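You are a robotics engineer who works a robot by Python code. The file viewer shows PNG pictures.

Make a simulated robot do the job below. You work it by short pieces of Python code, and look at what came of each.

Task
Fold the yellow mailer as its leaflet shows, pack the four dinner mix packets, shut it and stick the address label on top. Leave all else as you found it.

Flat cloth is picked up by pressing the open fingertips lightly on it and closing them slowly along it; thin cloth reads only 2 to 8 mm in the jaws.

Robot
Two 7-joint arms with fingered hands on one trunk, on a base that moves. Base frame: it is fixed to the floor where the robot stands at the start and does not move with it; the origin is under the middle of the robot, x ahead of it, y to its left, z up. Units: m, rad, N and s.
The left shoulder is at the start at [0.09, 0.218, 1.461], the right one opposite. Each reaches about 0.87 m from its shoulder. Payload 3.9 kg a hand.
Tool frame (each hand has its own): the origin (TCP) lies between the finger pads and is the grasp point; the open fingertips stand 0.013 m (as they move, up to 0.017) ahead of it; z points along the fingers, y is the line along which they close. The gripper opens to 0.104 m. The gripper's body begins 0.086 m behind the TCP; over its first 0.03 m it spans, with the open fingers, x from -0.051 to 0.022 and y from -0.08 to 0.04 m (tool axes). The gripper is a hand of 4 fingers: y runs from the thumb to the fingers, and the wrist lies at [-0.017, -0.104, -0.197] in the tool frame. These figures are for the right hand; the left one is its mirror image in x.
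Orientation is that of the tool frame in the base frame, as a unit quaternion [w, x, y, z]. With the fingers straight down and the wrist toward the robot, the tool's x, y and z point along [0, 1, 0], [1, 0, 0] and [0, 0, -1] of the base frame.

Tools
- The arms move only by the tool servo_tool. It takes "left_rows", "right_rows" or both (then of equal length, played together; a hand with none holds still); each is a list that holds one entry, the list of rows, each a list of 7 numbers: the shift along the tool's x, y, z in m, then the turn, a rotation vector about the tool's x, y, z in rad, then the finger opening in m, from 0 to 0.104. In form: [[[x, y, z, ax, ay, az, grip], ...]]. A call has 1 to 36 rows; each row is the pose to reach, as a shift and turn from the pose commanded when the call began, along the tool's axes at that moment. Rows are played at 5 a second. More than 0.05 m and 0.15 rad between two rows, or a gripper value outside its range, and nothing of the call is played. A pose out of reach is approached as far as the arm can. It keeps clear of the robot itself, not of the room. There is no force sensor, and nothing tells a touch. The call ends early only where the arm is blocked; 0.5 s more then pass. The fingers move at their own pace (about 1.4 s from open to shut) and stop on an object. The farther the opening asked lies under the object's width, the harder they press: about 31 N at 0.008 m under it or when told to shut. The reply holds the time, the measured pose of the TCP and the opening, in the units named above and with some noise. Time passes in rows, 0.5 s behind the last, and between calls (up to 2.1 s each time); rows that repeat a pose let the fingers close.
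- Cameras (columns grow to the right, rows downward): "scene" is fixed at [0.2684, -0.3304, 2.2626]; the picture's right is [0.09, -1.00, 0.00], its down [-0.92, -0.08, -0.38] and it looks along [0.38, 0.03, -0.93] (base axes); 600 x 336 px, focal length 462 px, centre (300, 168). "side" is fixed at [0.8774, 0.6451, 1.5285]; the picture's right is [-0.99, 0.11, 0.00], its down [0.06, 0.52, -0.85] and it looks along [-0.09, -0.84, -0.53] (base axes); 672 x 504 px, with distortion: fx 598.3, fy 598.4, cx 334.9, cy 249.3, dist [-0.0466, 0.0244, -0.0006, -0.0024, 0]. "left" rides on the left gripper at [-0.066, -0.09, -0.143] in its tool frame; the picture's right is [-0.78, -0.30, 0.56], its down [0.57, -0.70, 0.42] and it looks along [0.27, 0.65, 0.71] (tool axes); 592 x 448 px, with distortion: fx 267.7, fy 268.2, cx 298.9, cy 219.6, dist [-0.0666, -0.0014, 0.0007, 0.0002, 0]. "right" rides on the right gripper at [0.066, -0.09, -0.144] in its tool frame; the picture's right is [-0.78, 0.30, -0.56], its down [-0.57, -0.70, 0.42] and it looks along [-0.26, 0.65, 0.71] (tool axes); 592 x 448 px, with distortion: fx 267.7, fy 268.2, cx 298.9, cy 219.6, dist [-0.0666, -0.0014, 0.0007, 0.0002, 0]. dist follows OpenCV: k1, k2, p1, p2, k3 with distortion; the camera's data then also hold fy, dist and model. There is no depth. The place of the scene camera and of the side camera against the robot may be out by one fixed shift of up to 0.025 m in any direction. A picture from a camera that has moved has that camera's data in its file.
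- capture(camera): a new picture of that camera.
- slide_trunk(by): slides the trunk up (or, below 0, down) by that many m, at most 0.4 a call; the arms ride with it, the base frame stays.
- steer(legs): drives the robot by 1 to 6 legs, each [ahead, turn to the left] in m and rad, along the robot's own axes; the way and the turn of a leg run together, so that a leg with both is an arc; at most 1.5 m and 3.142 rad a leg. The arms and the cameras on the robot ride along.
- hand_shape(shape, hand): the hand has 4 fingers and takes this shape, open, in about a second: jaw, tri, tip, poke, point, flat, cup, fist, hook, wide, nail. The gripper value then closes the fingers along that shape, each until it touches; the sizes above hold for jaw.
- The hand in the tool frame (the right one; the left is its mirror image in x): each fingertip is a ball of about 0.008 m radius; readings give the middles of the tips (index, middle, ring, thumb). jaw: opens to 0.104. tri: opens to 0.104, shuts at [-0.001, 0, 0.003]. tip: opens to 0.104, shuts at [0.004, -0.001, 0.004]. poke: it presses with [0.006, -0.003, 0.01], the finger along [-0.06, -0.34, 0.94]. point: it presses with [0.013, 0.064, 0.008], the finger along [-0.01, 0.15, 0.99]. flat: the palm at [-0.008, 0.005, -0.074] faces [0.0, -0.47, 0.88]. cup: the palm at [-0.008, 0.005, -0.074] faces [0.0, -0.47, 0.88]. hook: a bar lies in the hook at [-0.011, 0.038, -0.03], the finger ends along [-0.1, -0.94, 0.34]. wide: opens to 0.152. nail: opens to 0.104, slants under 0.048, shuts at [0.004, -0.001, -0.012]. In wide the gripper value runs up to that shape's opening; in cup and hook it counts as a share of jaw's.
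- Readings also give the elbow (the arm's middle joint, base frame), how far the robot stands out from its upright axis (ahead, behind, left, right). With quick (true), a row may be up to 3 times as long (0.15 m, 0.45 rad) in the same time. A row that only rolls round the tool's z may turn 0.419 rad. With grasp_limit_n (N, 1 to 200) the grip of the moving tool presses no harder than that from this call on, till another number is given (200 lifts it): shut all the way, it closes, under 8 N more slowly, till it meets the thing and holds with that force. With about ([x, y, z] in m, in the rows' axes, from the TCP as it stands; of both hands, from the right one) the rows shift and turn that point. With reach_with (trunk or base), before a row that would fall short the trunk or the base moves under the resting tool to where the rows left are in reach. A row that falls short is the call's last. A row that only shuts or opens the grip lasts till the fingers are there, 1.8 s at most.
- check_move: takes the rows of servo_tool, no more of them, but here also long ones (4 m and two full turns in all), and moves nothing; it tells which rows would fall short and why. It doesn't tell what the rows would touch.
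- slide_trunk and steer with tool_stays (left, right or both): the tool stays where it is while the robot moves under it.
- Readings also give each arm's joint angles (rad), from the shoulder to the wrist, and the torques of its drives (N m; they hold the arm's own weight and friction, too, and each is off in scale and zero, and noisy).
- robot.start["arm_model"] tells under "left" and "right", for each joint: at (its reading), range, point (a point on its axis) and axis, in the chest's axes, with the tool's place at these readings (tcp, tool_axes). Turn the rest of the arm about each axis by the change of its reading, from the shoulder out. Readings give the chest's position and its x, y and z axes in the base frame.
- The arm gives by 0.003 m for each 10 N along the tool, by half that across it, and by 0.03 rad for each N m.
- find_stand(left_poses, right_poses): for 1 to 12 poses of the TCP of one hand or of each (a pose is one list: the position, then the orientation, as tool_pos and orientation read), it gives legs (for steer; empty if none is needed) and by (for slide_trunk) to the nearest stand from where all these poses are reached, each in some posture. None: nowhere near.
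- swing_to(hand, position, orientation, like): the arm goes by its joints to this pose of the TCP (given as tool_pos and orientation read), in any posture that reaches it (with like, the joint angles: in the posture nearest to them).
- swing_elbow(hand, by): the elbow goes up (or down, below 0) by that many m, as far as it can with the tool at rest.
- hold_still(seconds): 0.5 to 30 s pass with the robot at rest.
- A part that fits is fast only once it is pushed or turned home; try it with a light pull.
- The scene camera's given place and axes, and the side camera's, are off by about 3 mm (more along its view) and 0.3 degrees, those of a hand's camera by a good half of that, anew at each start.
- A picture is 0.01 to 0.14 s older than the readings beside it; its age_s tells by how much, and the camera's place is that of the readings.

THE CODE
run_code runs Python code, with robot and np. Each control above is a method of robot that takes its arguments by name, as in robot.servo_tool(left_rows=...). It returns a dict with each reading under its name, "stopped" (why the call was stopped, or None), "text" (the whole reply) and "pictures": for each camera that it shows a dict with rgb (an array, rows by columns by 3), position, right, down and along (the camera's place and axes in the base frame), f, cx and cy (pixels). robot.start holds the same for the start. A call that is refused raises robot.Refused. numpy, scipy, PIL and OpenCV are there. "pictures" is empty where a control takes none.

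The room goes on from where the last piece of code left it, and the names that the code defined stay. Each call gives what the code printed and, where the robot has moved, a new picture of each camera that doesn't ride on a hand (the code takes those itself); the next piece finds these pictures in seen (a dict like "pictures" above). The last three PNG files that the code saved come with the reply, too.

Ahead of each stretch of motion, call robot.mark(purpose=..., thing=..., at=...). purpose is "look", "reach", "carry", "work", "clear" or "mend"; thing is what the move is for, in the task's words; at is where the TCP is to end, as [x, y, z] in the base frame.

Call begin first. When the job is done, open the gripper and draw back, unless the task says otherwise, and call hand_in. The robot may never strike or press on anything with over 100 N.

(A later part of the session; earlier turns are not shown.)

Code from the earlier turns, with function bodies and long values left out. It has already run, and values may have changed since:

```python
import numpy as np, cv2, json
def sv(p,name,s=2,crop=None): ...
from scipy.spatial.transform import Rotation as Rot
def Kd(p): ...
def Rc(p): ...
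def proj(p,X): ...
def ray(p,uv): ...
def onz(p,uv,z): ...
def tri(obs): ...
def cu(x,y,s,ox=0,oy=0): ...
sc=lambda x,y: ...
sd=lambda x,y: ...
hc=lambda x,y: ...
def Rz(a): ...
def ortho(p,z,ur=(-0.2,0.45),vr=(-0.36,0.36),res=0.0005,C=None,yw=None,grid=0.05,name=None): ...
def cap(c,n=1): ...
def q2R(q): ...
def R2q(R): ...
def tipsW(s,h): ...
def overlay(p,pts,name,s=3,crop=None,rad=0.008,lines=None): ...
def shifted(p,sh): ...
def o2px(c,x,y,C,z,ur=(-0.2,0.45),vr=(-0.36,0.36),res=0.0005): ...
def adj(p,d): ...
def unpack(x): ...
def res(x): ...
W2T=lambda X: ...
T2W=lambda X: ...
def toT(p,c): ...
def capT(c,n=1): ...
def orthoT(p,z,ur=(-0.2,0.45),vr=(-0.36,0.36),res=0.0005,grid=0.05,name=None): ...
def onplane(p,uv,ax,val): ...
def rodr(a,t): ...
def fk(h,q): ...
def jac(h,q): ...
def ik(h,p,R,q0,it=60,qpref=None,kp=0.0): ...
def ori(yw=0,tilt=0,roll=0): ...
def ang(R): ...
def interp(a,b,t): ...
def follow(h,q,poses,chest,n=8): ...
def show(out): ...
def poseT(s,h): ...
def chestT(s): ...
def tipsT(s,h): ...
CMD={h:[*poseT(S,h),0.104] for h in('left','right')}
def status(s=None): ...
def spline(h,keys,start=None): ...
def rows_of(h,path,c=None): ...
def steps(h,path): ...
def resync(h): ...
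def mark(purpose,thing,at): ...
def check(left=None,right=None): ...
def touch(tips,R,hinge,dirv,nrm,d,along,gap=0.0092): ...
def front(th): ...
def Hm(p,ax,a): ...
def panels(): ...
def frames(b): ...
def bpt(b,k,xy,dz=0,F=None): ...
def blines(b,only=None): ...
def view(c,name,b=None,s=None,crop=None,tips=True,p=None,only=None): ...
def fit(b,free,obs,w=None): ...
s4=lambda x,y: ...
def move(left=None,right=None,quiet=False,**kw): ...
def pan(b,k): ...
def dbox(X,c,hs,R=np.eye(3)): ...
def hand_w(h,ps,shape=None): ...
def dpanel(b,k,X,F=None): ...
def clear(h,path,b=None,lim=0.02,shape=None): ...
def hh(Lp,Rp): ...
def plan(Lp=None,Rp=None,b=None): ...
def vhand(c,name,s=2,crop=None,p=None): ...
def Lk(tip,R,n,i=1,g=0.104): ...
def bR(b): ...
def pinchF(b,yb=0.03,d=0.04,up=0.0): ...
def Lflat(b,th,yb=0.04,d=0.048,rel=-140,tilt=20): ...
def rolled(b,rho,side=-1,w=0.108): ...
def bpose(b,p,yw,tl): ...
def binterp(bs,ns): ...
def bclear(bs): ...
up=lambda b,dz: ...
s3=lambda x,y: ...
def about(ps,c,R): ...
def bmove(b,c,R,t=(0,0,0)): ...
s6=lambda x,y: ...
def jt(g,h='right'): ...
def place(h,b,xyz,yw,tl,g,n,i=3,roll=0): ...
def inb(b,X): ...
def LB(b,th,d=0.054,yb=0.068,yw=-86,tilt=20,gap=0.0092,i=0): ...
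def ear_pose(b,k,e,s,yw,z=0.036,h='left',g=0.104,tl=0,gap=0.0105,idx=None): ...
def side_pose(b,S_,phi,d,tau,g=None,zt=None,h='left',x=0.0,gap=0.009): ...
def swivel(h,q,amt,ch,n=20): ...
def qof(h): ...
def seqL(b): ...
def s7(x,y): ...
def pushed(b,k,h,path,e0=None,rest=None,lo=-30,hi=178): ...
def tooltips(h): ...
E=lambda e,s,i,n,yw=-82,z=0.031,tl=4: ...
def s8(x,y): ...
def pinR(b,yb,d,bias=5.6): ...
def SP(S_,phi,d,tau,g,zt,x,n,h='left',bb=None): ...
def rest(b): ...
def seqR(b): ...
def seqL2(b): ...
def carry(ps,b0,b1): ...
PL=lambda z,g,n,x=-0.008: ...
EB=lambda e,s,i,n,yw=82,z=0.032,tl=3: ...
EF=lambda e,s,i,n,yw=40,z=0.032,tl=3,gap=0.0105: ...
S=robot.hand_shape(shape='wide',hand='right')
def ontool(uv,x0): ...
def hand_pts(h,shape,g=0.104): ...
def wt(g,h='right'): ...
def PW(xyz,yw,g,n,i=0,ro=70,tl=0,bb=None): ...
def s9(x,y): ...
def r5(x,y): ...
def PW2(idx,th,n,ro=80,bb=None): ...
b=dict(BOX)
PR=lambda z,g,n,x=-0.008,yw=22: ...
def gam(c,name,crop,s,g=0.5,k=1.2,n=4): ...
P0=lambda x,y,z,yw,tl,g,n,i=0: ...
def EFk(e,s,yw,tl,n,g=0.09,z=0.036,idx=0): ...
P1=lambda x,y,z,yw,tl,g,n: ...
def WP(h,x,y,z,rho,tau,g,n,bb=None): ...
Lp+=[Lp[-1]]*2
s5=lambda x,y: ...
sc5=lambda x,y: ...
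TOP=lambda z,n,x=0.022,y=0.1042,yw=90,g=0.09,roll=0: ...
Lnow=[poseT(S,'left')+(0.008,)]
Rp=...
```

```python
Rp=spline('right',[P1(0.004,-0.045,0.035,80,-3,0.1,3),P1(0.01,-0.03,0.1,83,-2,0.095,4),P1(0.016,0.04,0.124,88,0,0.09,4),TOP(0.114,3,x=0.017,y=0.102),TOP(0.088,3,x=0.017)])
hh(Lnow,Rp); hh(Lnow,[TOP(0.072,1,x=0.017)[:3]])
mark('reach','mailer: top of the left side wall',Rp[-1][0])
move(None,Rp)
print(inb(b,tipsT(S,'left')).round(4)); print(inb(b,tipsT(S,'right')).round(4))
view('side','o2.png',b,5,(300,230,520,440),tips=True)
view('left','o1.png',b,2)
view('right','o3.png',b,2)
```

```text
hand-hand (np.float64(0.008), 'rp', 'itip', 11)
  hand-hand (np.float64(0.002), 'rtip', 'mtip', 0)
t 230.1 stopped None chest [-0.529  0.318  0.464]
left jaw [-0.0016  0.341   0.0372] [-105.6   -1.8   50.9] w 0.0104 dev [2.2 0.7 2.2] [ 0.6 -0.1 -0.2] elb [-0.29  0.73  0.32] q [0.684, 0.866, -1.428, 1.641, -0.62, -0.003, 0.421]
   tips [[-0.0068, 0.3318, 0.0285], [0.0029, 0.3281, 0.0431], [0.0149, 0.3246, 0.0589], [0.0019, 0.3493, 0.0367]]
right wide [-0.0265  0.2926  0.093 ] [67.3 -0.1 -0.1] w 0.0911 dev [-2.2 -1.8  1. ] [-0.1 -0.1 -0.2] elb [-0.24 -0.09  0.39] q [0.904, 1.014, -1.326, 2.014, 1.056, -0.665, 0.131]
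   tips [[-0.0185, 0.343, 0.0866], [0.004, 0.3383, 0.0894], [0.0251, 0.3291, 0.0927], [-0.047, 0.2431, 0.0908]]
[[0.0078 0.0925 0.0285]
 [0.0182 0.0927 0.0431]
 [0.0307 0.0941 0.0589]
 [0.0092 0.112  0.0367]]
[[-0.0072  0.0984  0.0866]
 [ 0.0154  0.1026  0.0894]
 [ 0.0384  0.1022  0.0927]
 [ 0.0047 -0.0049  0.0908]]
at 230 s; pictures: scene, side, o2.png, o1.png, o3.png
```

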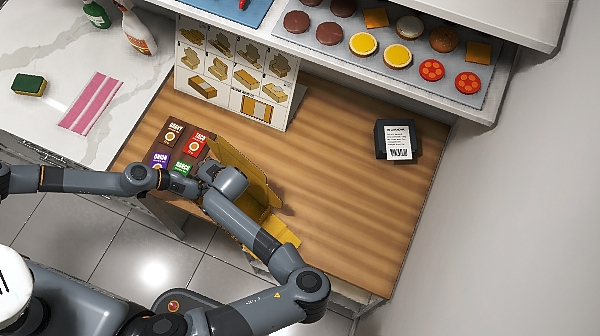

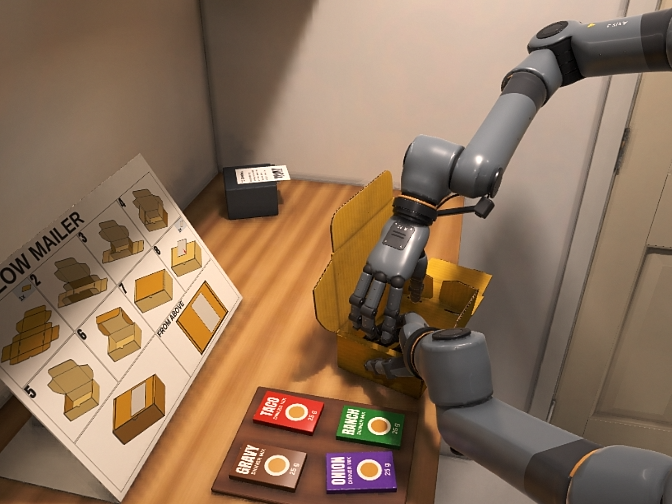

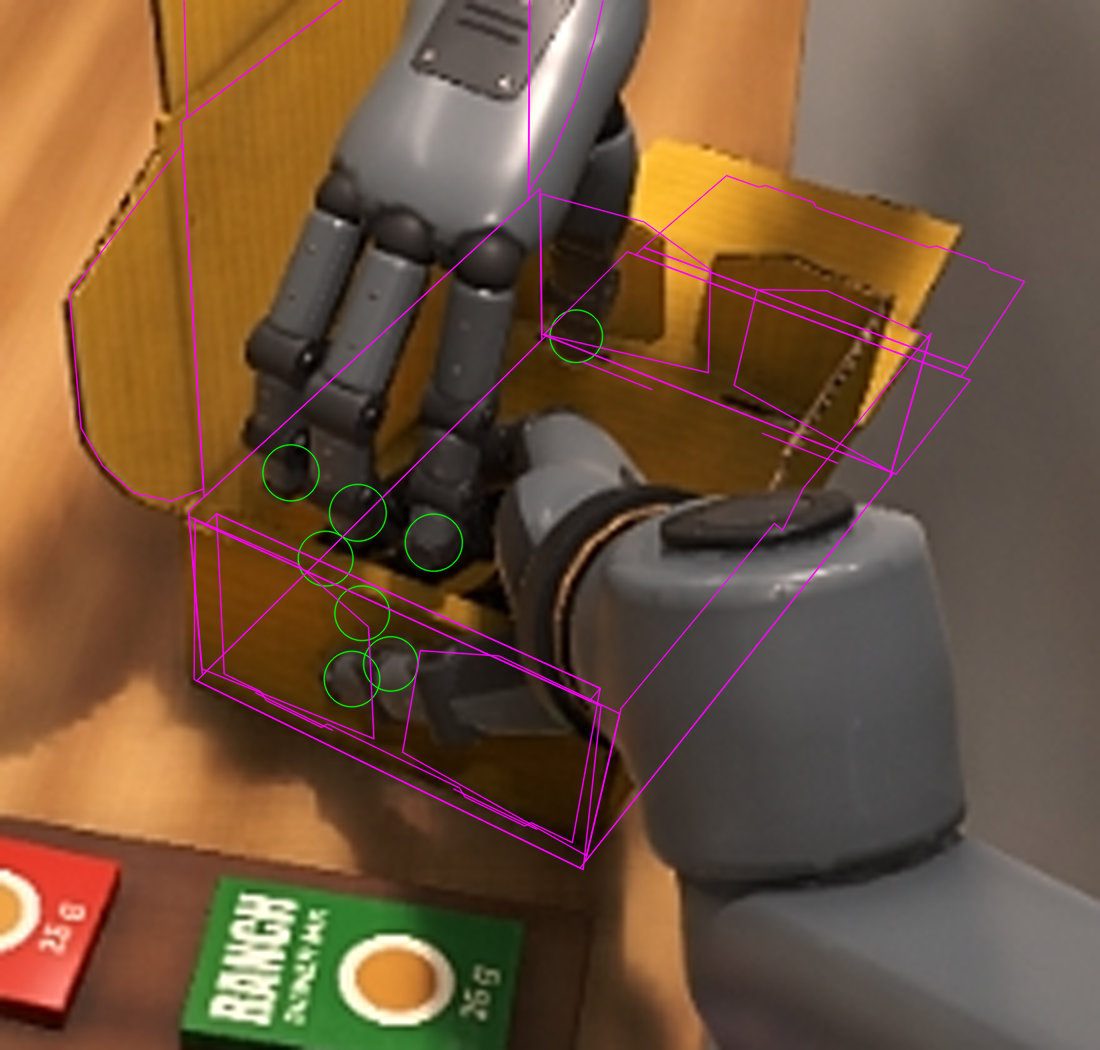

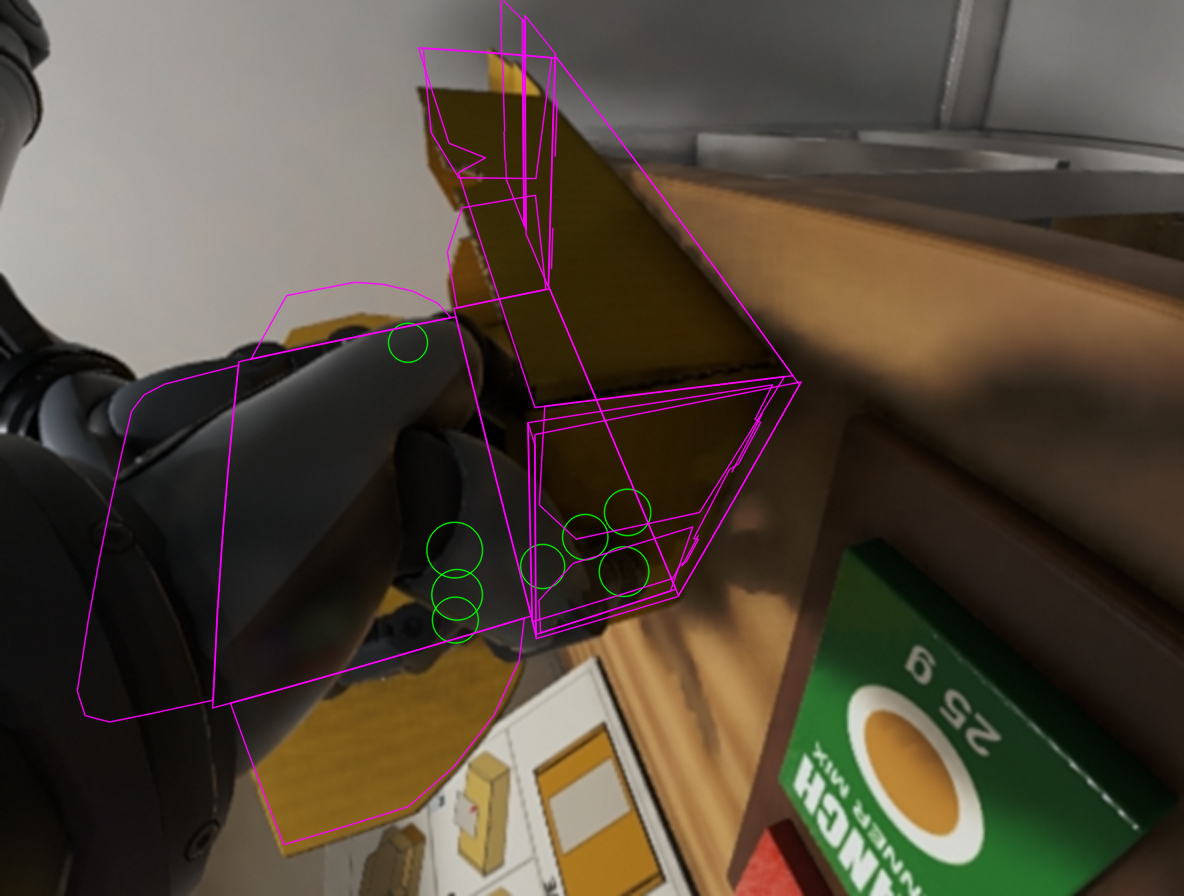

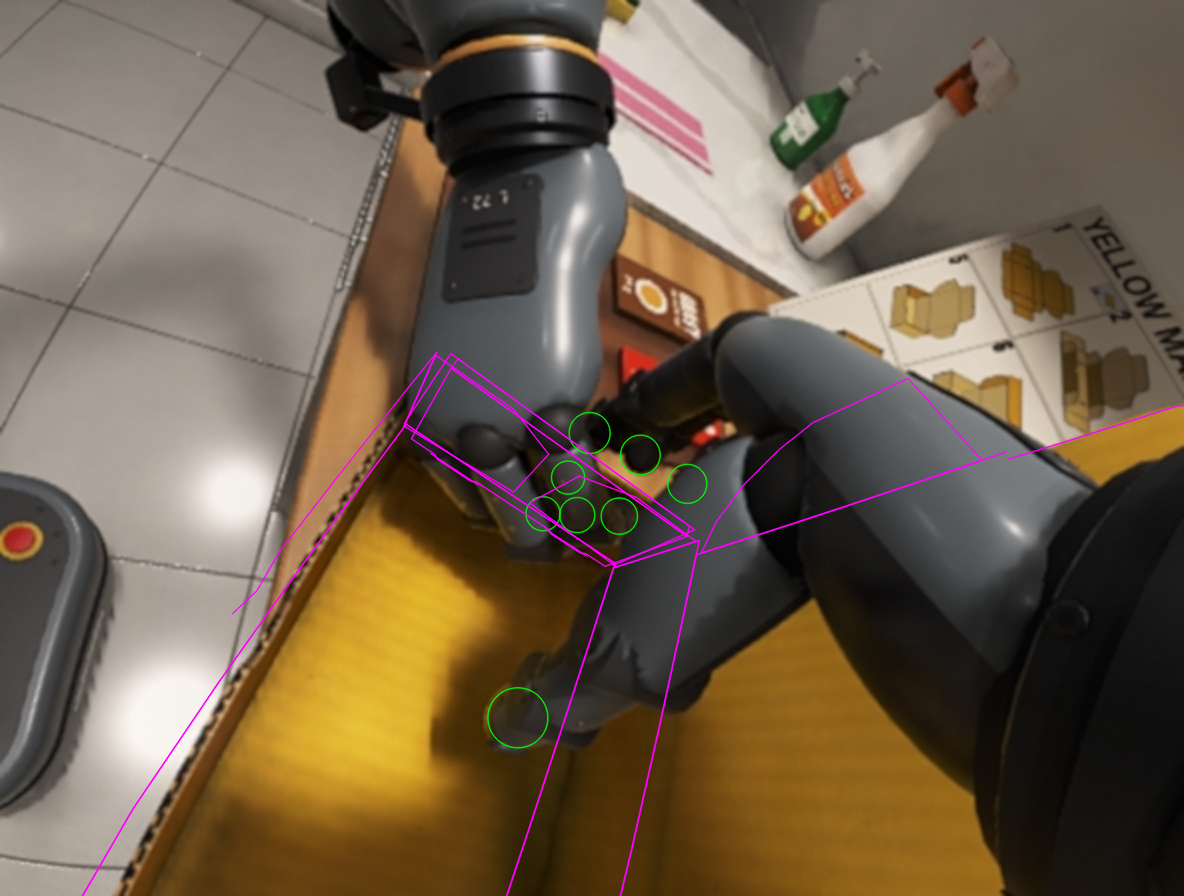

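```python
s5=lambda x,y:cu(x,y,5,300,230)
fit(b,['x','y','z','yaw','roll','pitch','F','B'],[('side','base',(0.0675,0.109),s5(195,685)),('side','base',(-0.0675,0.109),s5(590,850)),('side','IR',(-0.0605,-0.2385),s5(962,230)),('side','IR',(0.0605,-0.2385),s5(652,140)),('side','wL',(0.232,0.151),s5(65,298)),('side','F',(-0.129,-0.105),s5(890,298)),('left','F',(-0.129,-0.105),hc(418,88)),('left','base',(-0.0675,-0.108),hc(540,96)),('left','base',(-0.0675,0.109),hc(785,365)),('left','wL',(0.232,0.151),hc(285,856))])
print(inb(b,tipsT(S,'left')).round(4)); print(inb(b,tipsT(S,'right')).round(4))
print([inb(b,bpt(b,'rL',(x,0.174))).round(4) for x in (-0.06,0,0.06)],[inb(b,bpt(b,'base',(x,y))).round(4) for x,y in ((-0.066,0.108),(0.066,0.108),(0,-0.108))])
view('side','o2.png',b,8,(320,300,460,420),tips=False)
view('right','o3.png',b,5,(180,150,380,330),tips=False)
```

```text
{'x': -0.0401, 'y': 0.2409, 'z': 0.0028, 'yaw': -18.0, 'roll': -1.0, 'pitch': -0.7, 'F': 84.5, 'B': 84.7} res [2.6 0.7 1.3 0.6 1.9 0.6 0.4 2.4 1.  0.6]
[[0.0035 0.0967 0.0285]
 [0.0139 0.0962 0.0431]
 [0.0264 0.0966 0.0589]
 [0.0064 0.1161 0.0367]]
[[-0.011   0.1038  0.0866]
 [ 0.0118  0.1063  0.0894]
 [ 0.0347  0.1041  0.0927]
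 [-0.0072 -0.      0.0908]]
[array([-0.0608,  0.1061,  0.0631]), array([-0.0008,  0.1061,  0.0639]), array([0.0592, 0.1061, 0.0646])] [array([-0.066,  0.108,  0.   ]), array([0.066 , 0.108 , 0.0017]), array([-0.    , -0.108 ,  0.0048])]
at 230 s; pictures: o2.png, o3.png
```

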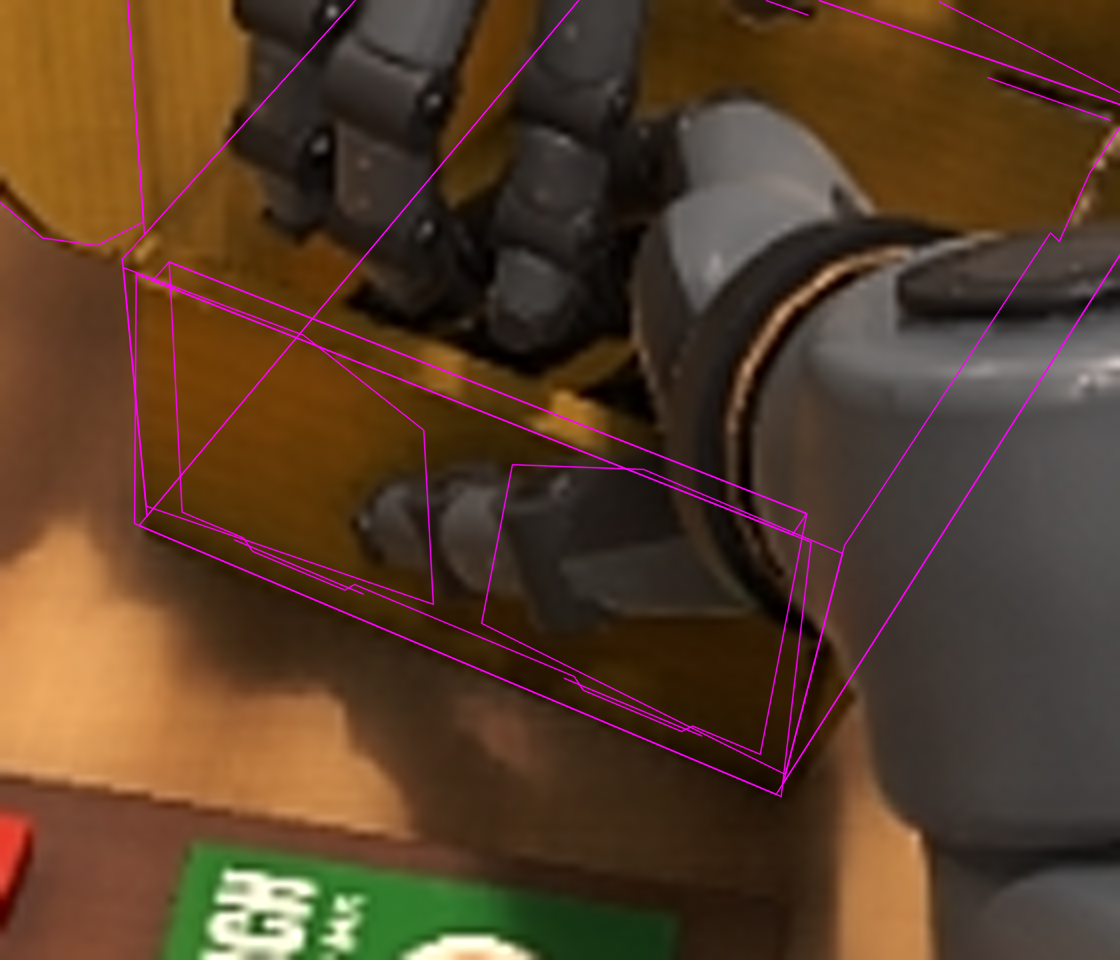

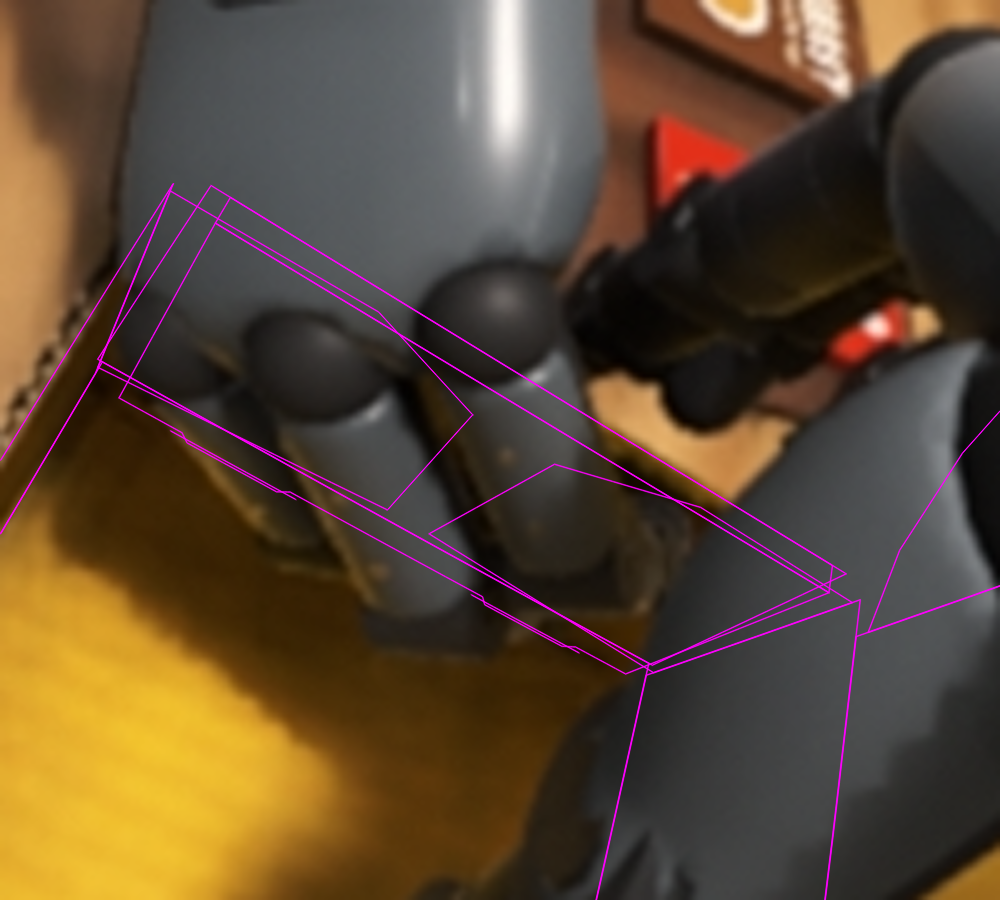

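```python
b.update(z=0.002,roll=0,pitch=0)
p0=CMD['right']; Xb=bR(b)[:,0]
Rp=spline('right',[(p0[0]+[0,0,-0.012]+0.002*Xb,p0[1],0.09,2),(p0[0]+[0,0,-0.024]+0.002*Xb,p0[1],0.09,4)])
mark('work','mailer: press the left wall top down until the tabs click',Rp[-1][0])
move(None,Rp)
print(inb(b,tipsT(S,'left')).round(4)); print(inb(b,tipsT(S,'right')).round(4)); print(tooltips('right').round(1))
view('side','o2.png',None,8,(320,300,460,420),tips=False)
```

```text
t 231.8 stopped None chest [-0.53   0.317  0.465]
left jaw [-0.0017  0.3411  0.0373] [-105.6   -1.8   50.9] w 0.0104 dev [2.1 0.8 2.3] [ 0.6 -0.1 -0.2] elb [-0.29  0.73  0.32] q [0.684, 0.864, -1.428, 1.637, -0.62, -0.003, 0.421]
   tips [[-0.007, 0.3319, 0.0286], [0.0027, 0.3281, 0.0432], [0.0137, 0.325, 0.06], [0.0018, 0.3494, 0.0368]]
right wide [-0.0237  0.2964  0.0734] [67.5  0.8 -0.4] w 0.0886 dev [-1.3  2.7  5.4] [ 0.6 -0.7 -0. ] elb [-0.24 -0.09  0.37] q [0.873, 0.979, -1.339, 1.963, 1.019, -0.621, 0.115]
   tips [[-0.0136, 0.3516, 0.0713], [0.0071, 0.3424, 0.0707], [0.0277, 0.3331, 0.0741], [-0.0439, 0.2468, 0.0704]]
[[0.0034 0.0968 0.0286]
 [0.0138 0.0962 0.0432]
 [0.0252 0.0967 0.06  ]
 [0.0063 0.1162 0.0368]]
[[-0.009   0.1135  0.0713]
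 [ 0.0136  0.1111  0.0707]
 [ 0.036   0.1087  0.0741]
 [-0.0055  0.0045  0.0704]]
[[ 0.5  1.8 -1.2]
 [ 0.1  1.2 -0.5]
 [ 0.8  0.6  0.3]
 [-0.3 -0.6  1. ]]
at 232 s; pictures: scene, side, o2.png
```

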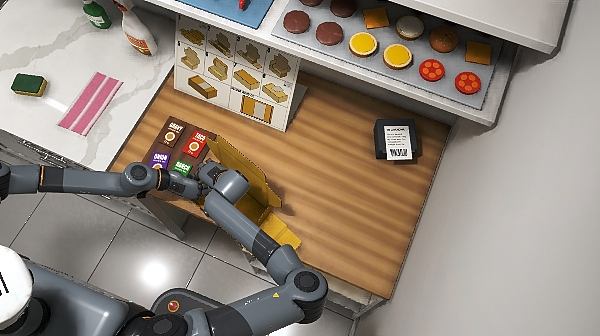

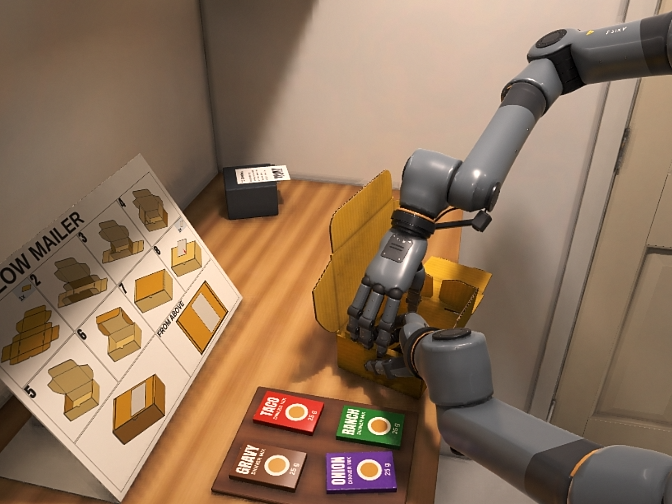

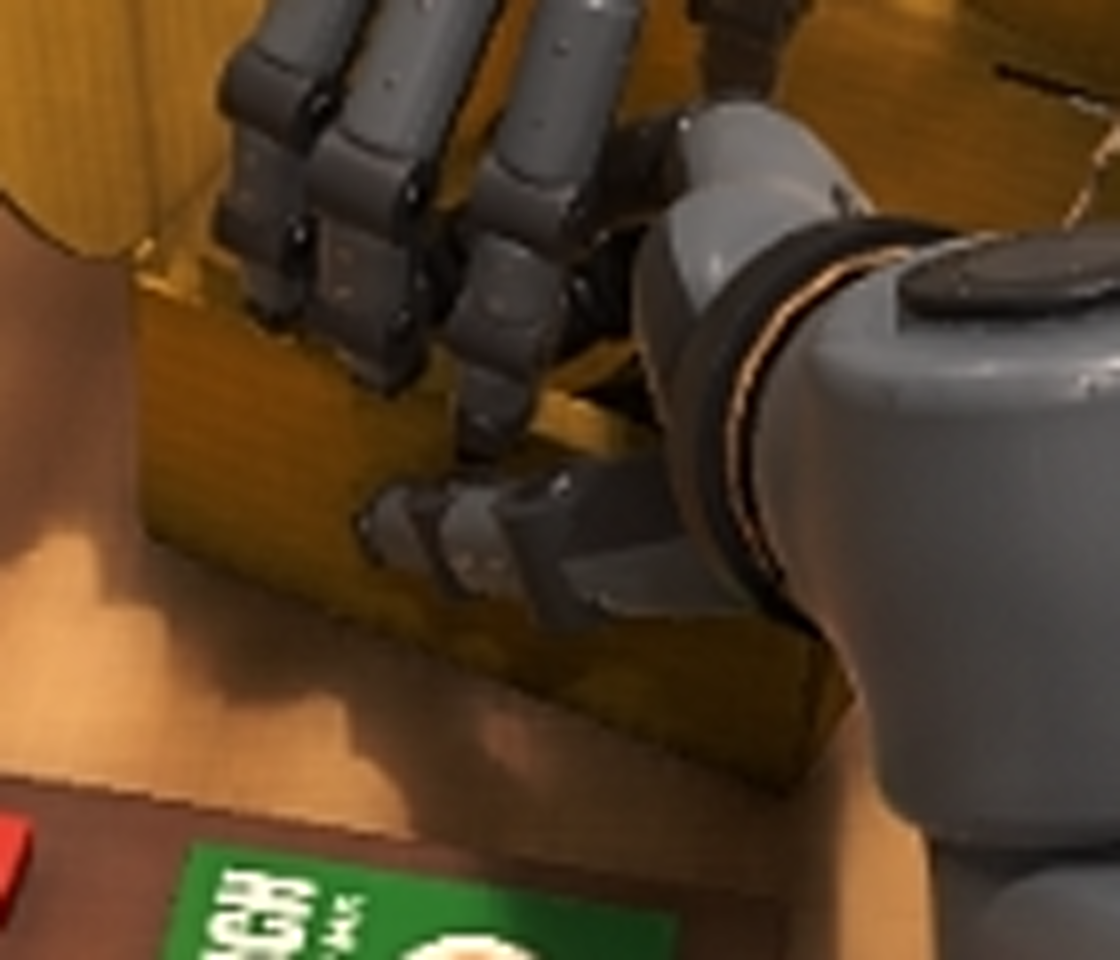

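```python
p0=CMD['right']; Yb=bR(b)[:,1]
print(inb(b,p0[0]+jt(0.09)@p0[1].T).round(4))
R1=Rz(np.radians(1.5))@p0[1]
def tipat(y,z,n,x=0.0125,g=0.082): return (np.array([b['x'],b['y'],0])+bR(b)@np.array([x,y,z])-R1@jt(g)[1],R1,g,n)
Rp=spline('right',[tipat(0.1075,0.078,2),tipat(0.1025,0.080,2),tipat(0.1022,0.0655,4)])
hh([poseT(S,'left')+(0.008,)],Rp[:6])
mark('work','mailer: press the left wall top down until the tabs click',Rp[-1][0])
move(None,Rp)
print(inb(b,tipsT(S,'left')).round(4)); print(inb(b,tipsT(S,'right')).round(4)); print(tooltips('right').round(1))
view('side','o2.png',None,8,(320,300,460,420),tips=False)
```

```text
[[-0.0067  0.1095  0.064 ]
 [ 0.0156  0.1077  0.064 ]
 [ 0.0388  0.1059  0.068 ]
 [-0.0037  0.0029  0.0667]]
  hand-hand (np.float64(0.003), 'rtip', 'mtip', 5)
t 233.9 stopped None chest [-0.531  0.318  0.463]
left jaw [-0.0013  0.3428  0.0368] [-105.1   -1.7   51.2] w 0.0112 dev [2.6 2.4 1.8] [ 0.3 -0.3  0.4] elb [-0.29  0.73  0.32] q [0.684, 0.871, -1.424, 1.642, -0.618, -0.005, 0.422]
   tips [[-0.0074, 0.3343, 0.0292], [0.0031, 0.3326, 0.0453], [0.0146, 0.3301, 0.0609], [0.0013, 0.3522, 0.0342]]
right wide [-0.0244  0.2938  0.0775] [68.8  1.6  0.2] w 0.082 dev [0.1 1.4 8. ] [ 1.6 -0.4 -0.2] elb [-0.23 -0.09  0.38] q [0.904, 1.005, -1.36, 1.974, 1.087, -0.593, 0.068]
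   tips [[-0.0162, 0.344, 0.0751], [0.0036, 0.3355, 0.0747], [0.0249, 0.3275, 0.0794], [-0.0425, 0.2477, 0.0729]]
[[0.0023 0.099  0.0292]
 [0.0128 0.1006 0.0453]
 [0.0245 0.1018 0.0609]
 [0.005  0.1187 0.0342]]
[[-0.0091  0.1055  0.0751]
 [ 0.0124  0.1035  0.0747]
 [ 0.0351  0.1025  0.0794]
 [-0.0044  0.0058  0.0729]]
[[-0.4  0.7 -0.1]
 [-0.1 -0.1  0.1]
 [ 0.1  0.3 -0.6]
 [ 0.2 -0.6  1.8]]
at 234 s; pictures: scene, side, o2.png
```

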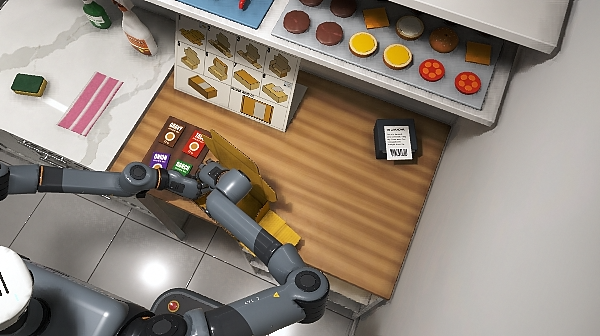

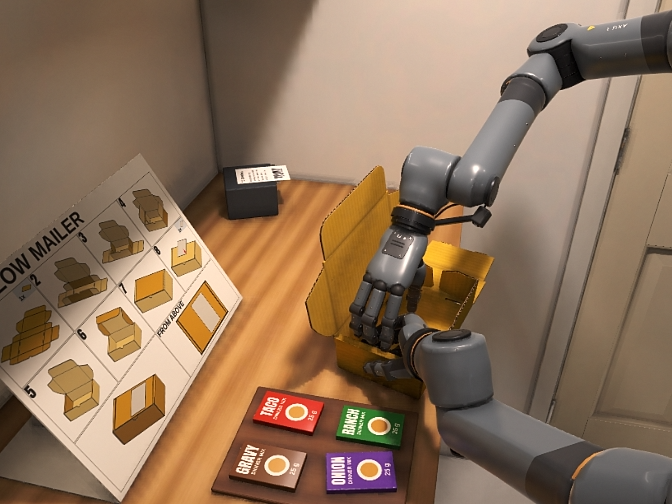

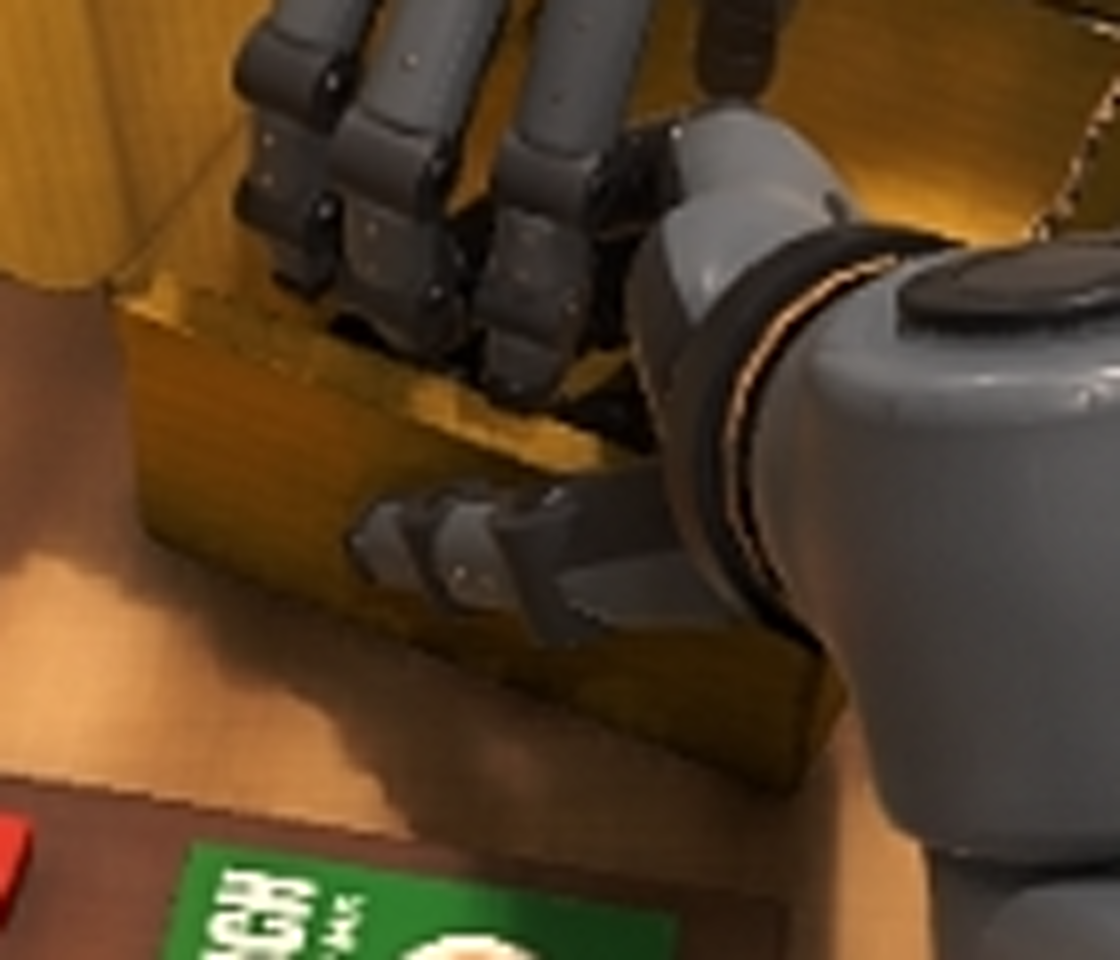

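```python
view('side','o2.png',b,5,(300,230,520,440),tips=False)
view('left','o1.png',b,2,tips=False)
gam('right','o3.png',(170,150,400,400),4,g=0.6)
print(S['text'][:200])
```

```text
clock: 233.9
left_tool_pos: [0.7521, 0.0096, 0.9378]
left_orientation: [0.114, 0.86, -0.27, 0.417]
left_width: 0.0112
left_shape: jaw
left_fingertips: [[-0.008, 0.01, 0.0017], [0.0111, 0.0084, -0.0001
at 234 s; pictures: o2.png, o1.png, o3.png
```

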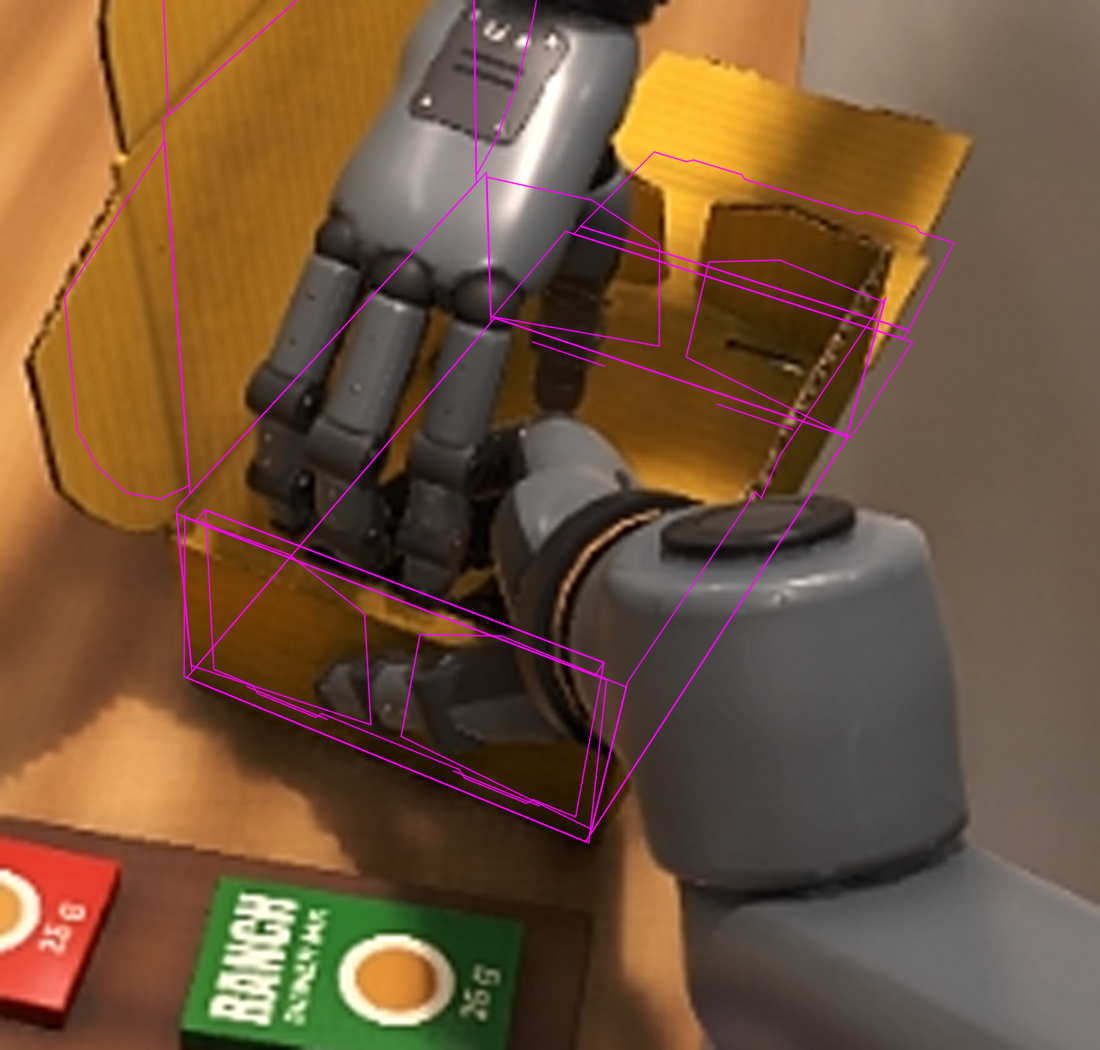

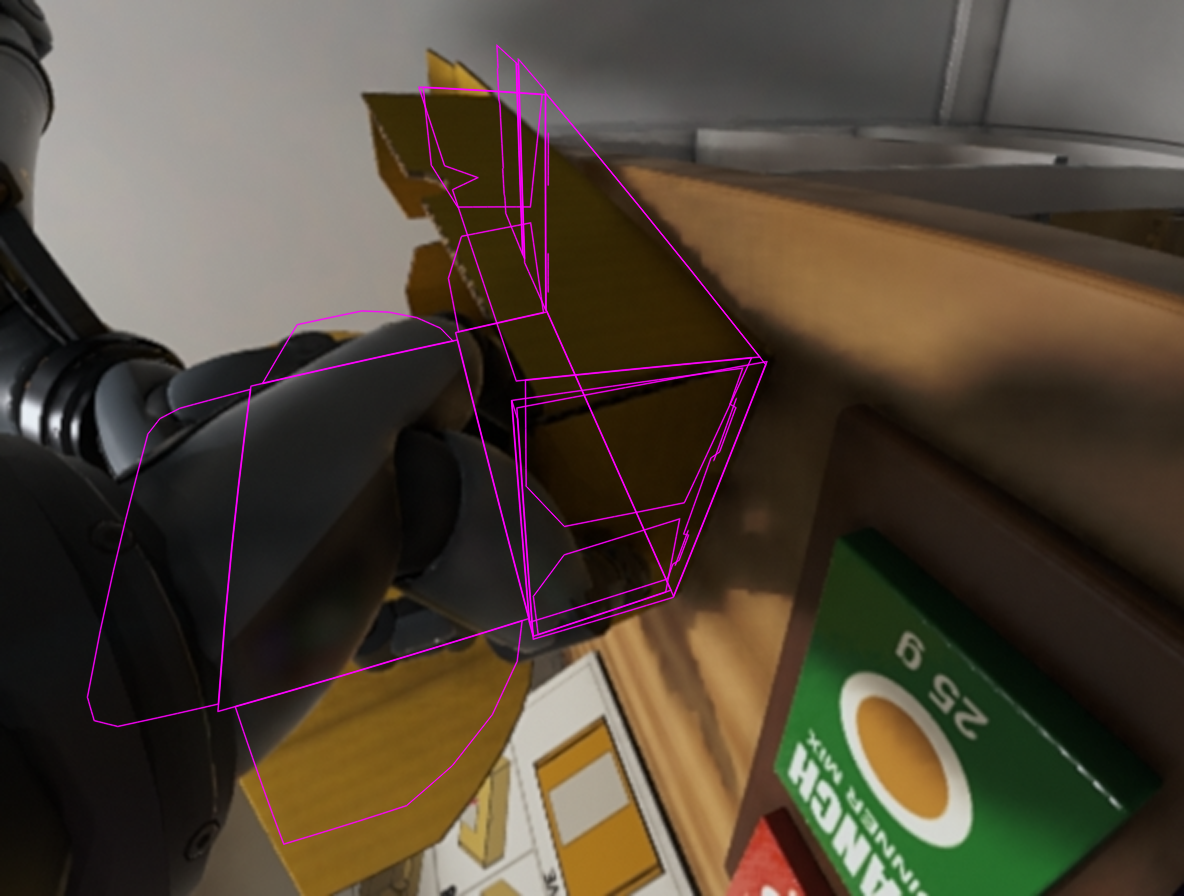

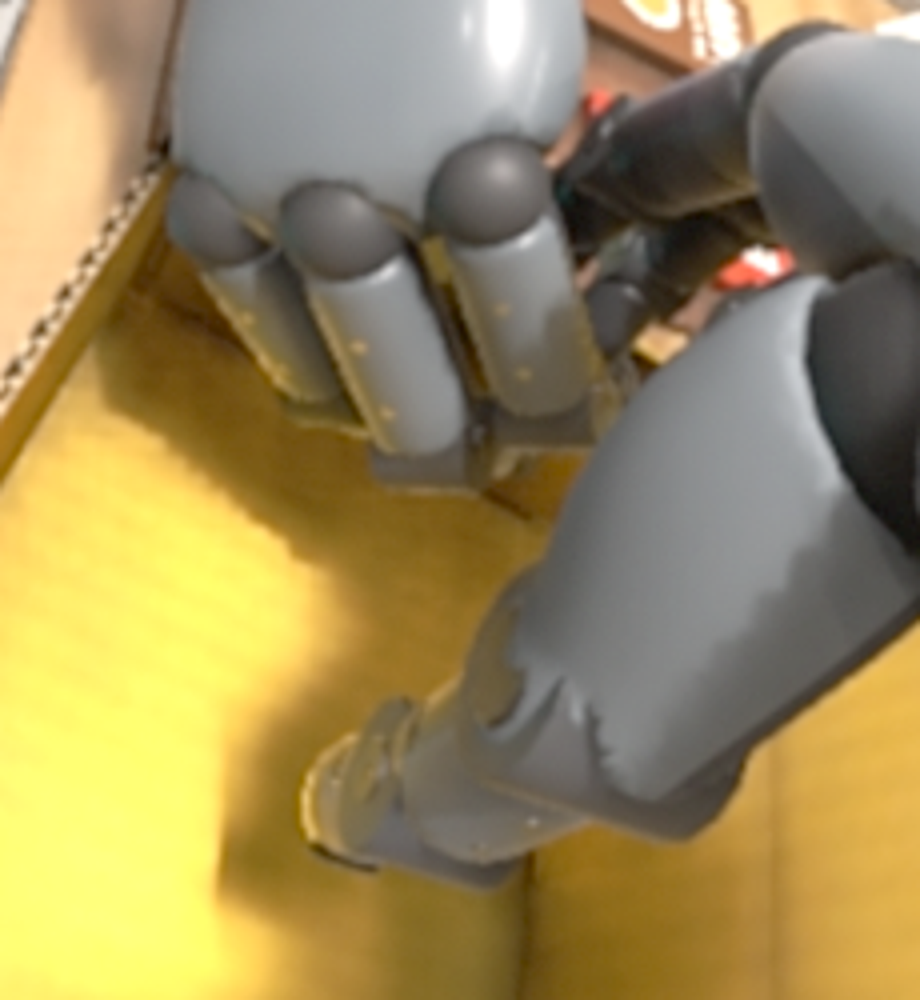

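```python
pl=CMD['left']; Yh=Rz(np.radians(-17))[:,1]
Rl=Rot.from_rotvec(np.radians(5)*Yh).as_matrix()@pl[1]
Lp=[tuple(pl)]*2+spline('left',[(pl[0]+[0,0,-0.011]-0.0005*Yh,Rl,0.0,5)])
Rp=spline('right',[tipat(0.1035,0.083,3)])
N,X,r=hand_w('left',(Lp[-1][0]+[0,0,0.002],Lp[-1][1],0.008)); 
for k in('F','rL','base'): d=dpanel(b,k,X)-r; print(k,N[d.argmin()],d.min().round(4))
mark('mend','mailer: set the box level and grip the wall lower',Lp[-1][0])
move(Lp,Rp)
print(inb(b,tipsT(S,'left')).round(4)); print(inb(b,tipsT(S,'right')).round(4)); print(tooltips('left').round(1))
view('side','o2.png',b,8,(320,300,460,420),tips=False)
view('left','o1.png',b,2,tips=False)
```

```text
F imcp 0.0013
rL palm 0.0035
base itip 0.0064
t 236.3 stopped None chest [-0.531  0.319  0.461]
left jaw [-0.0027  0.3399  0.0353] [-105.7   -1.5   47.6] w 0.0099 dev [ 1.2  0.1 11.3] [-0.3 -1.6 -0.2] elb [-0.27  0.73  0.33] q [0.789, 0.874, -1.525, 1.637, -0.562, -0.002, 0.489]
   tips [[-0.0094, 0.3316, 0.028], [0.0028, 0.3267, 0.0419], [0.0137, 0.3226, 0.0566], [0.0029, 0.3473, 0.0373]]
right wide [-0.0266  0.2938  0.0858] [68.8 -0.   0.1] w 0.0807 dev [-2.5  0.1 -1.2] [ 0.   0.1 -0.2] elb [-0.23 -0.09  0.39] q [0.929, 1.007, -1.353, 1.988, 1.107, -0.639, 0.077]
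   tips [[-0.0188, 0.3432, 0.0819], [0.0014, 0.3354, 0.0816], [0.0227, 0.3275, 0.0863], [-0.0447, 0.2476, 0.0826]]
[[0.0012 0.0958 0.028 ]
 [0.0143 0.0948 0.0419]
 [0.026  0.0943 0.0566]
 [0.008  0.1145 0.0373]]
[[-0.0114  0.1039  0.0819]
 [ 0.0103  0.1027  0.0816]
 [ 0.033   0.1018  0.0863]
 [-0.0065  0.005   0.0826]]
[[-1.   2.  -2.3]
 [ 0.1  3.1 -2.1]
 [-0.2  3.7  0.6]
 [ 3.6 -0.7 -1.7]]
at 236 s; pictures: scene, side, o2.png, o1.png
```

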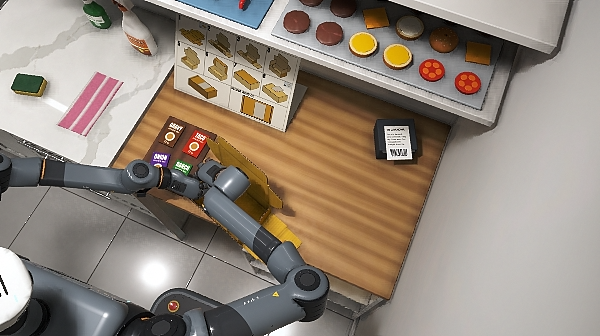

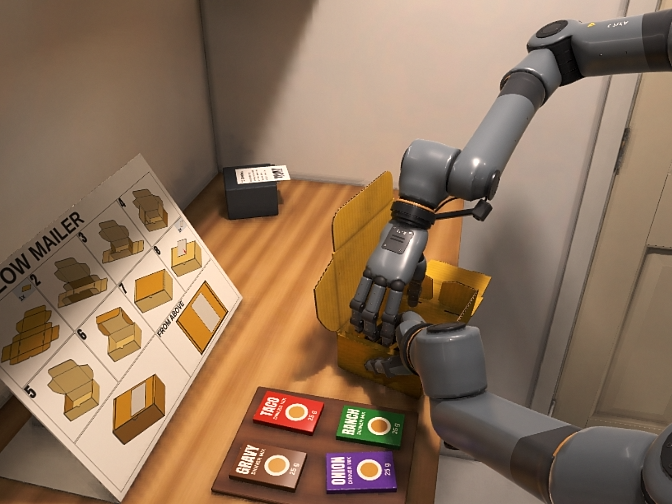

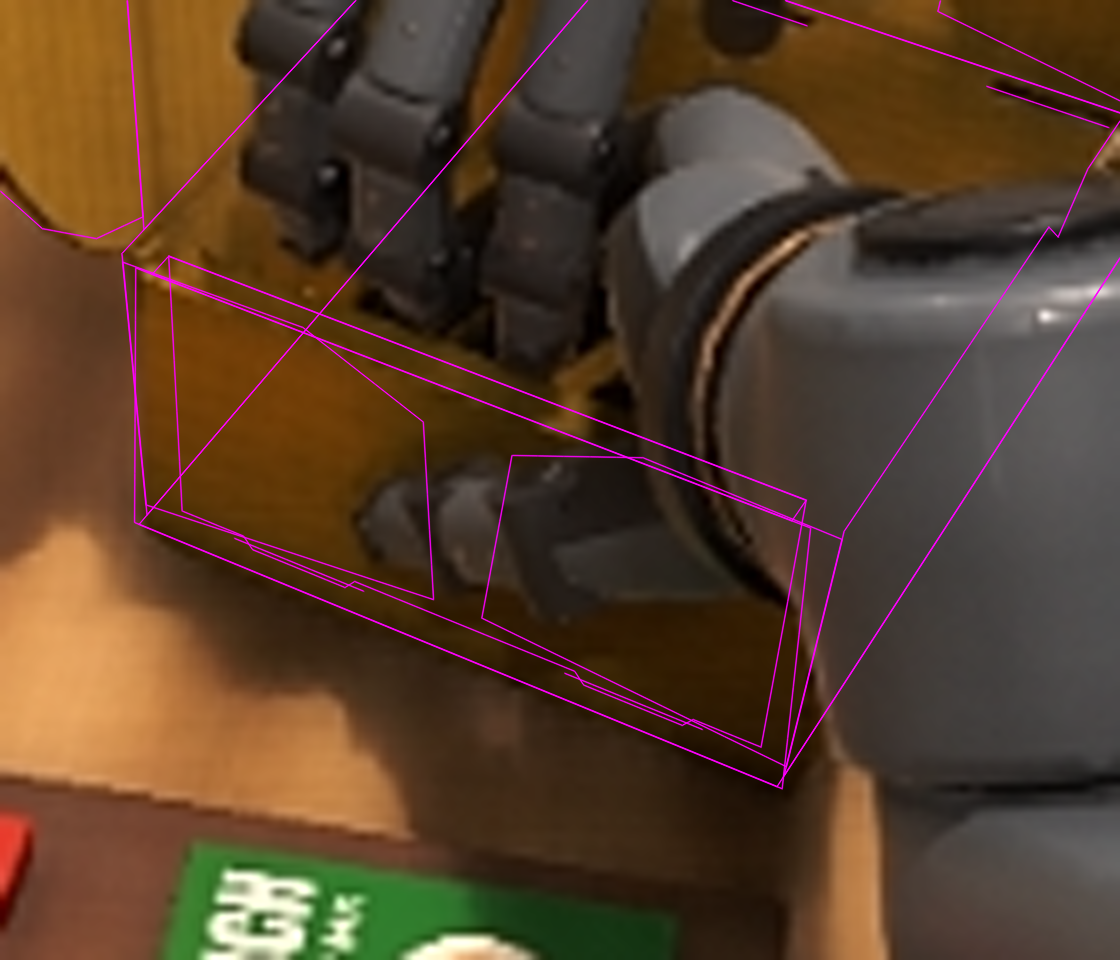

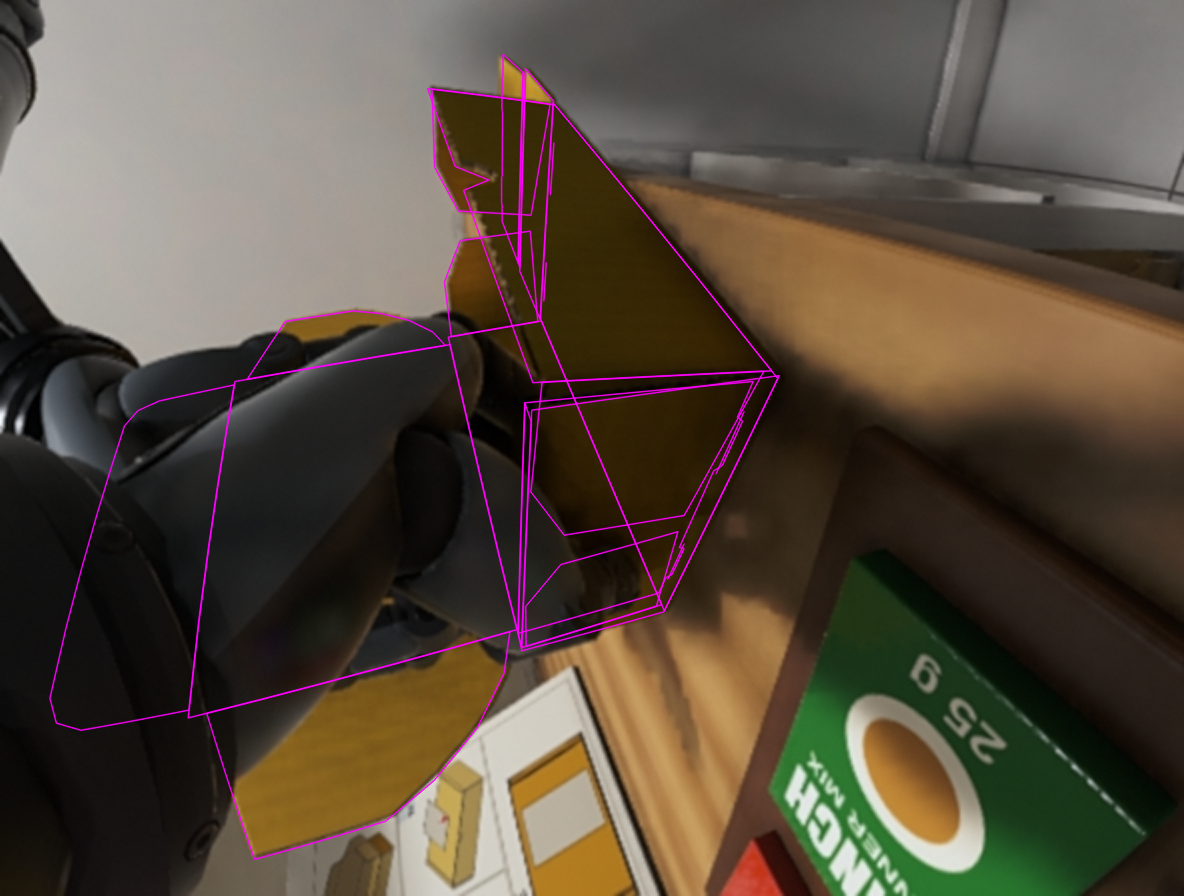

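```python
Rp=spline('right',[tipat(0.1042,0.074,2,x=0.011),tipat(0.1040,0.0645,4,x=0.011)])
mark('work','mailer: press the left wall top down until the tabs click',Rp[-1][0])
move(None,Rp)
print(inb(b,tipsT(S,'left')).round(4)); print(inb(b,tipsT(S,'right')).round(4)); print(tooltips('right').round(1))
view('side','o2.png',None,8,(320,300,460,420),tips=False)
view('left','o1.png',b,2,tips=False)
```

```text
t 238.0 stopped None chest [-0.532  0.317  0.462]
left jaw [-0.0028  0.3399  0.0353] [-105.7   -1.6   47.5] w 0.0098 dev [ 1.1  0.  11.3] [-0.2 -1.5 -0.2] elb [-0.27  0.73  0.33] q [0.787, 0.873, -1.525, 1.634, -0.562, -0.002, 0.487]
   tips [[-0.0095, 0.3316, 0.028], [0.0027, 0.3266, 0.0419], [0.0137, 0.3225, 0.0565], [0.0028, 0.3473, 0.0373]]
right wide [-0.0253  0.2975  0.0763] [69.2  1.3 -0.5] w 0.0807 dev [-0.   2.9  7.8] [ 1.  -0.9  0.2] elb [-0.23 -0.09  0.38] q [0.902, 0.984, -1.36, 1.962, 1.07, -0.604, 0.072]
   tips [[-0.0178, 0.347, 0.0734], [0.002, 0.3389, 0.0739], [0.0237, 0.3315, 0.0783], [-0.0431, 0.2512, 0.072]]
[[0.0011 0.0957 0.028 ]
 [0.0142 0.0948 0.0419]
 [0.0259 0.0942 0.0565]
 [0.0079 0.1145 0.0373]]
[[-0.0116  0.1078  0.0734]
 [ 0.0097  0.1063  0.0739]
 [ 0.0327  0.1059  0.0783]
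 [-0.0061  0.009   0.072 ]]
[[-0.3 -0.1 -0.1]
 [ 0.2 -0.6 -0.4]
 [ 0.1  0.3 -0.6]
 [ 0.2 -0.6  1.8]]
at 238 s; pictures: scene, side, o2.png, o1.png
```

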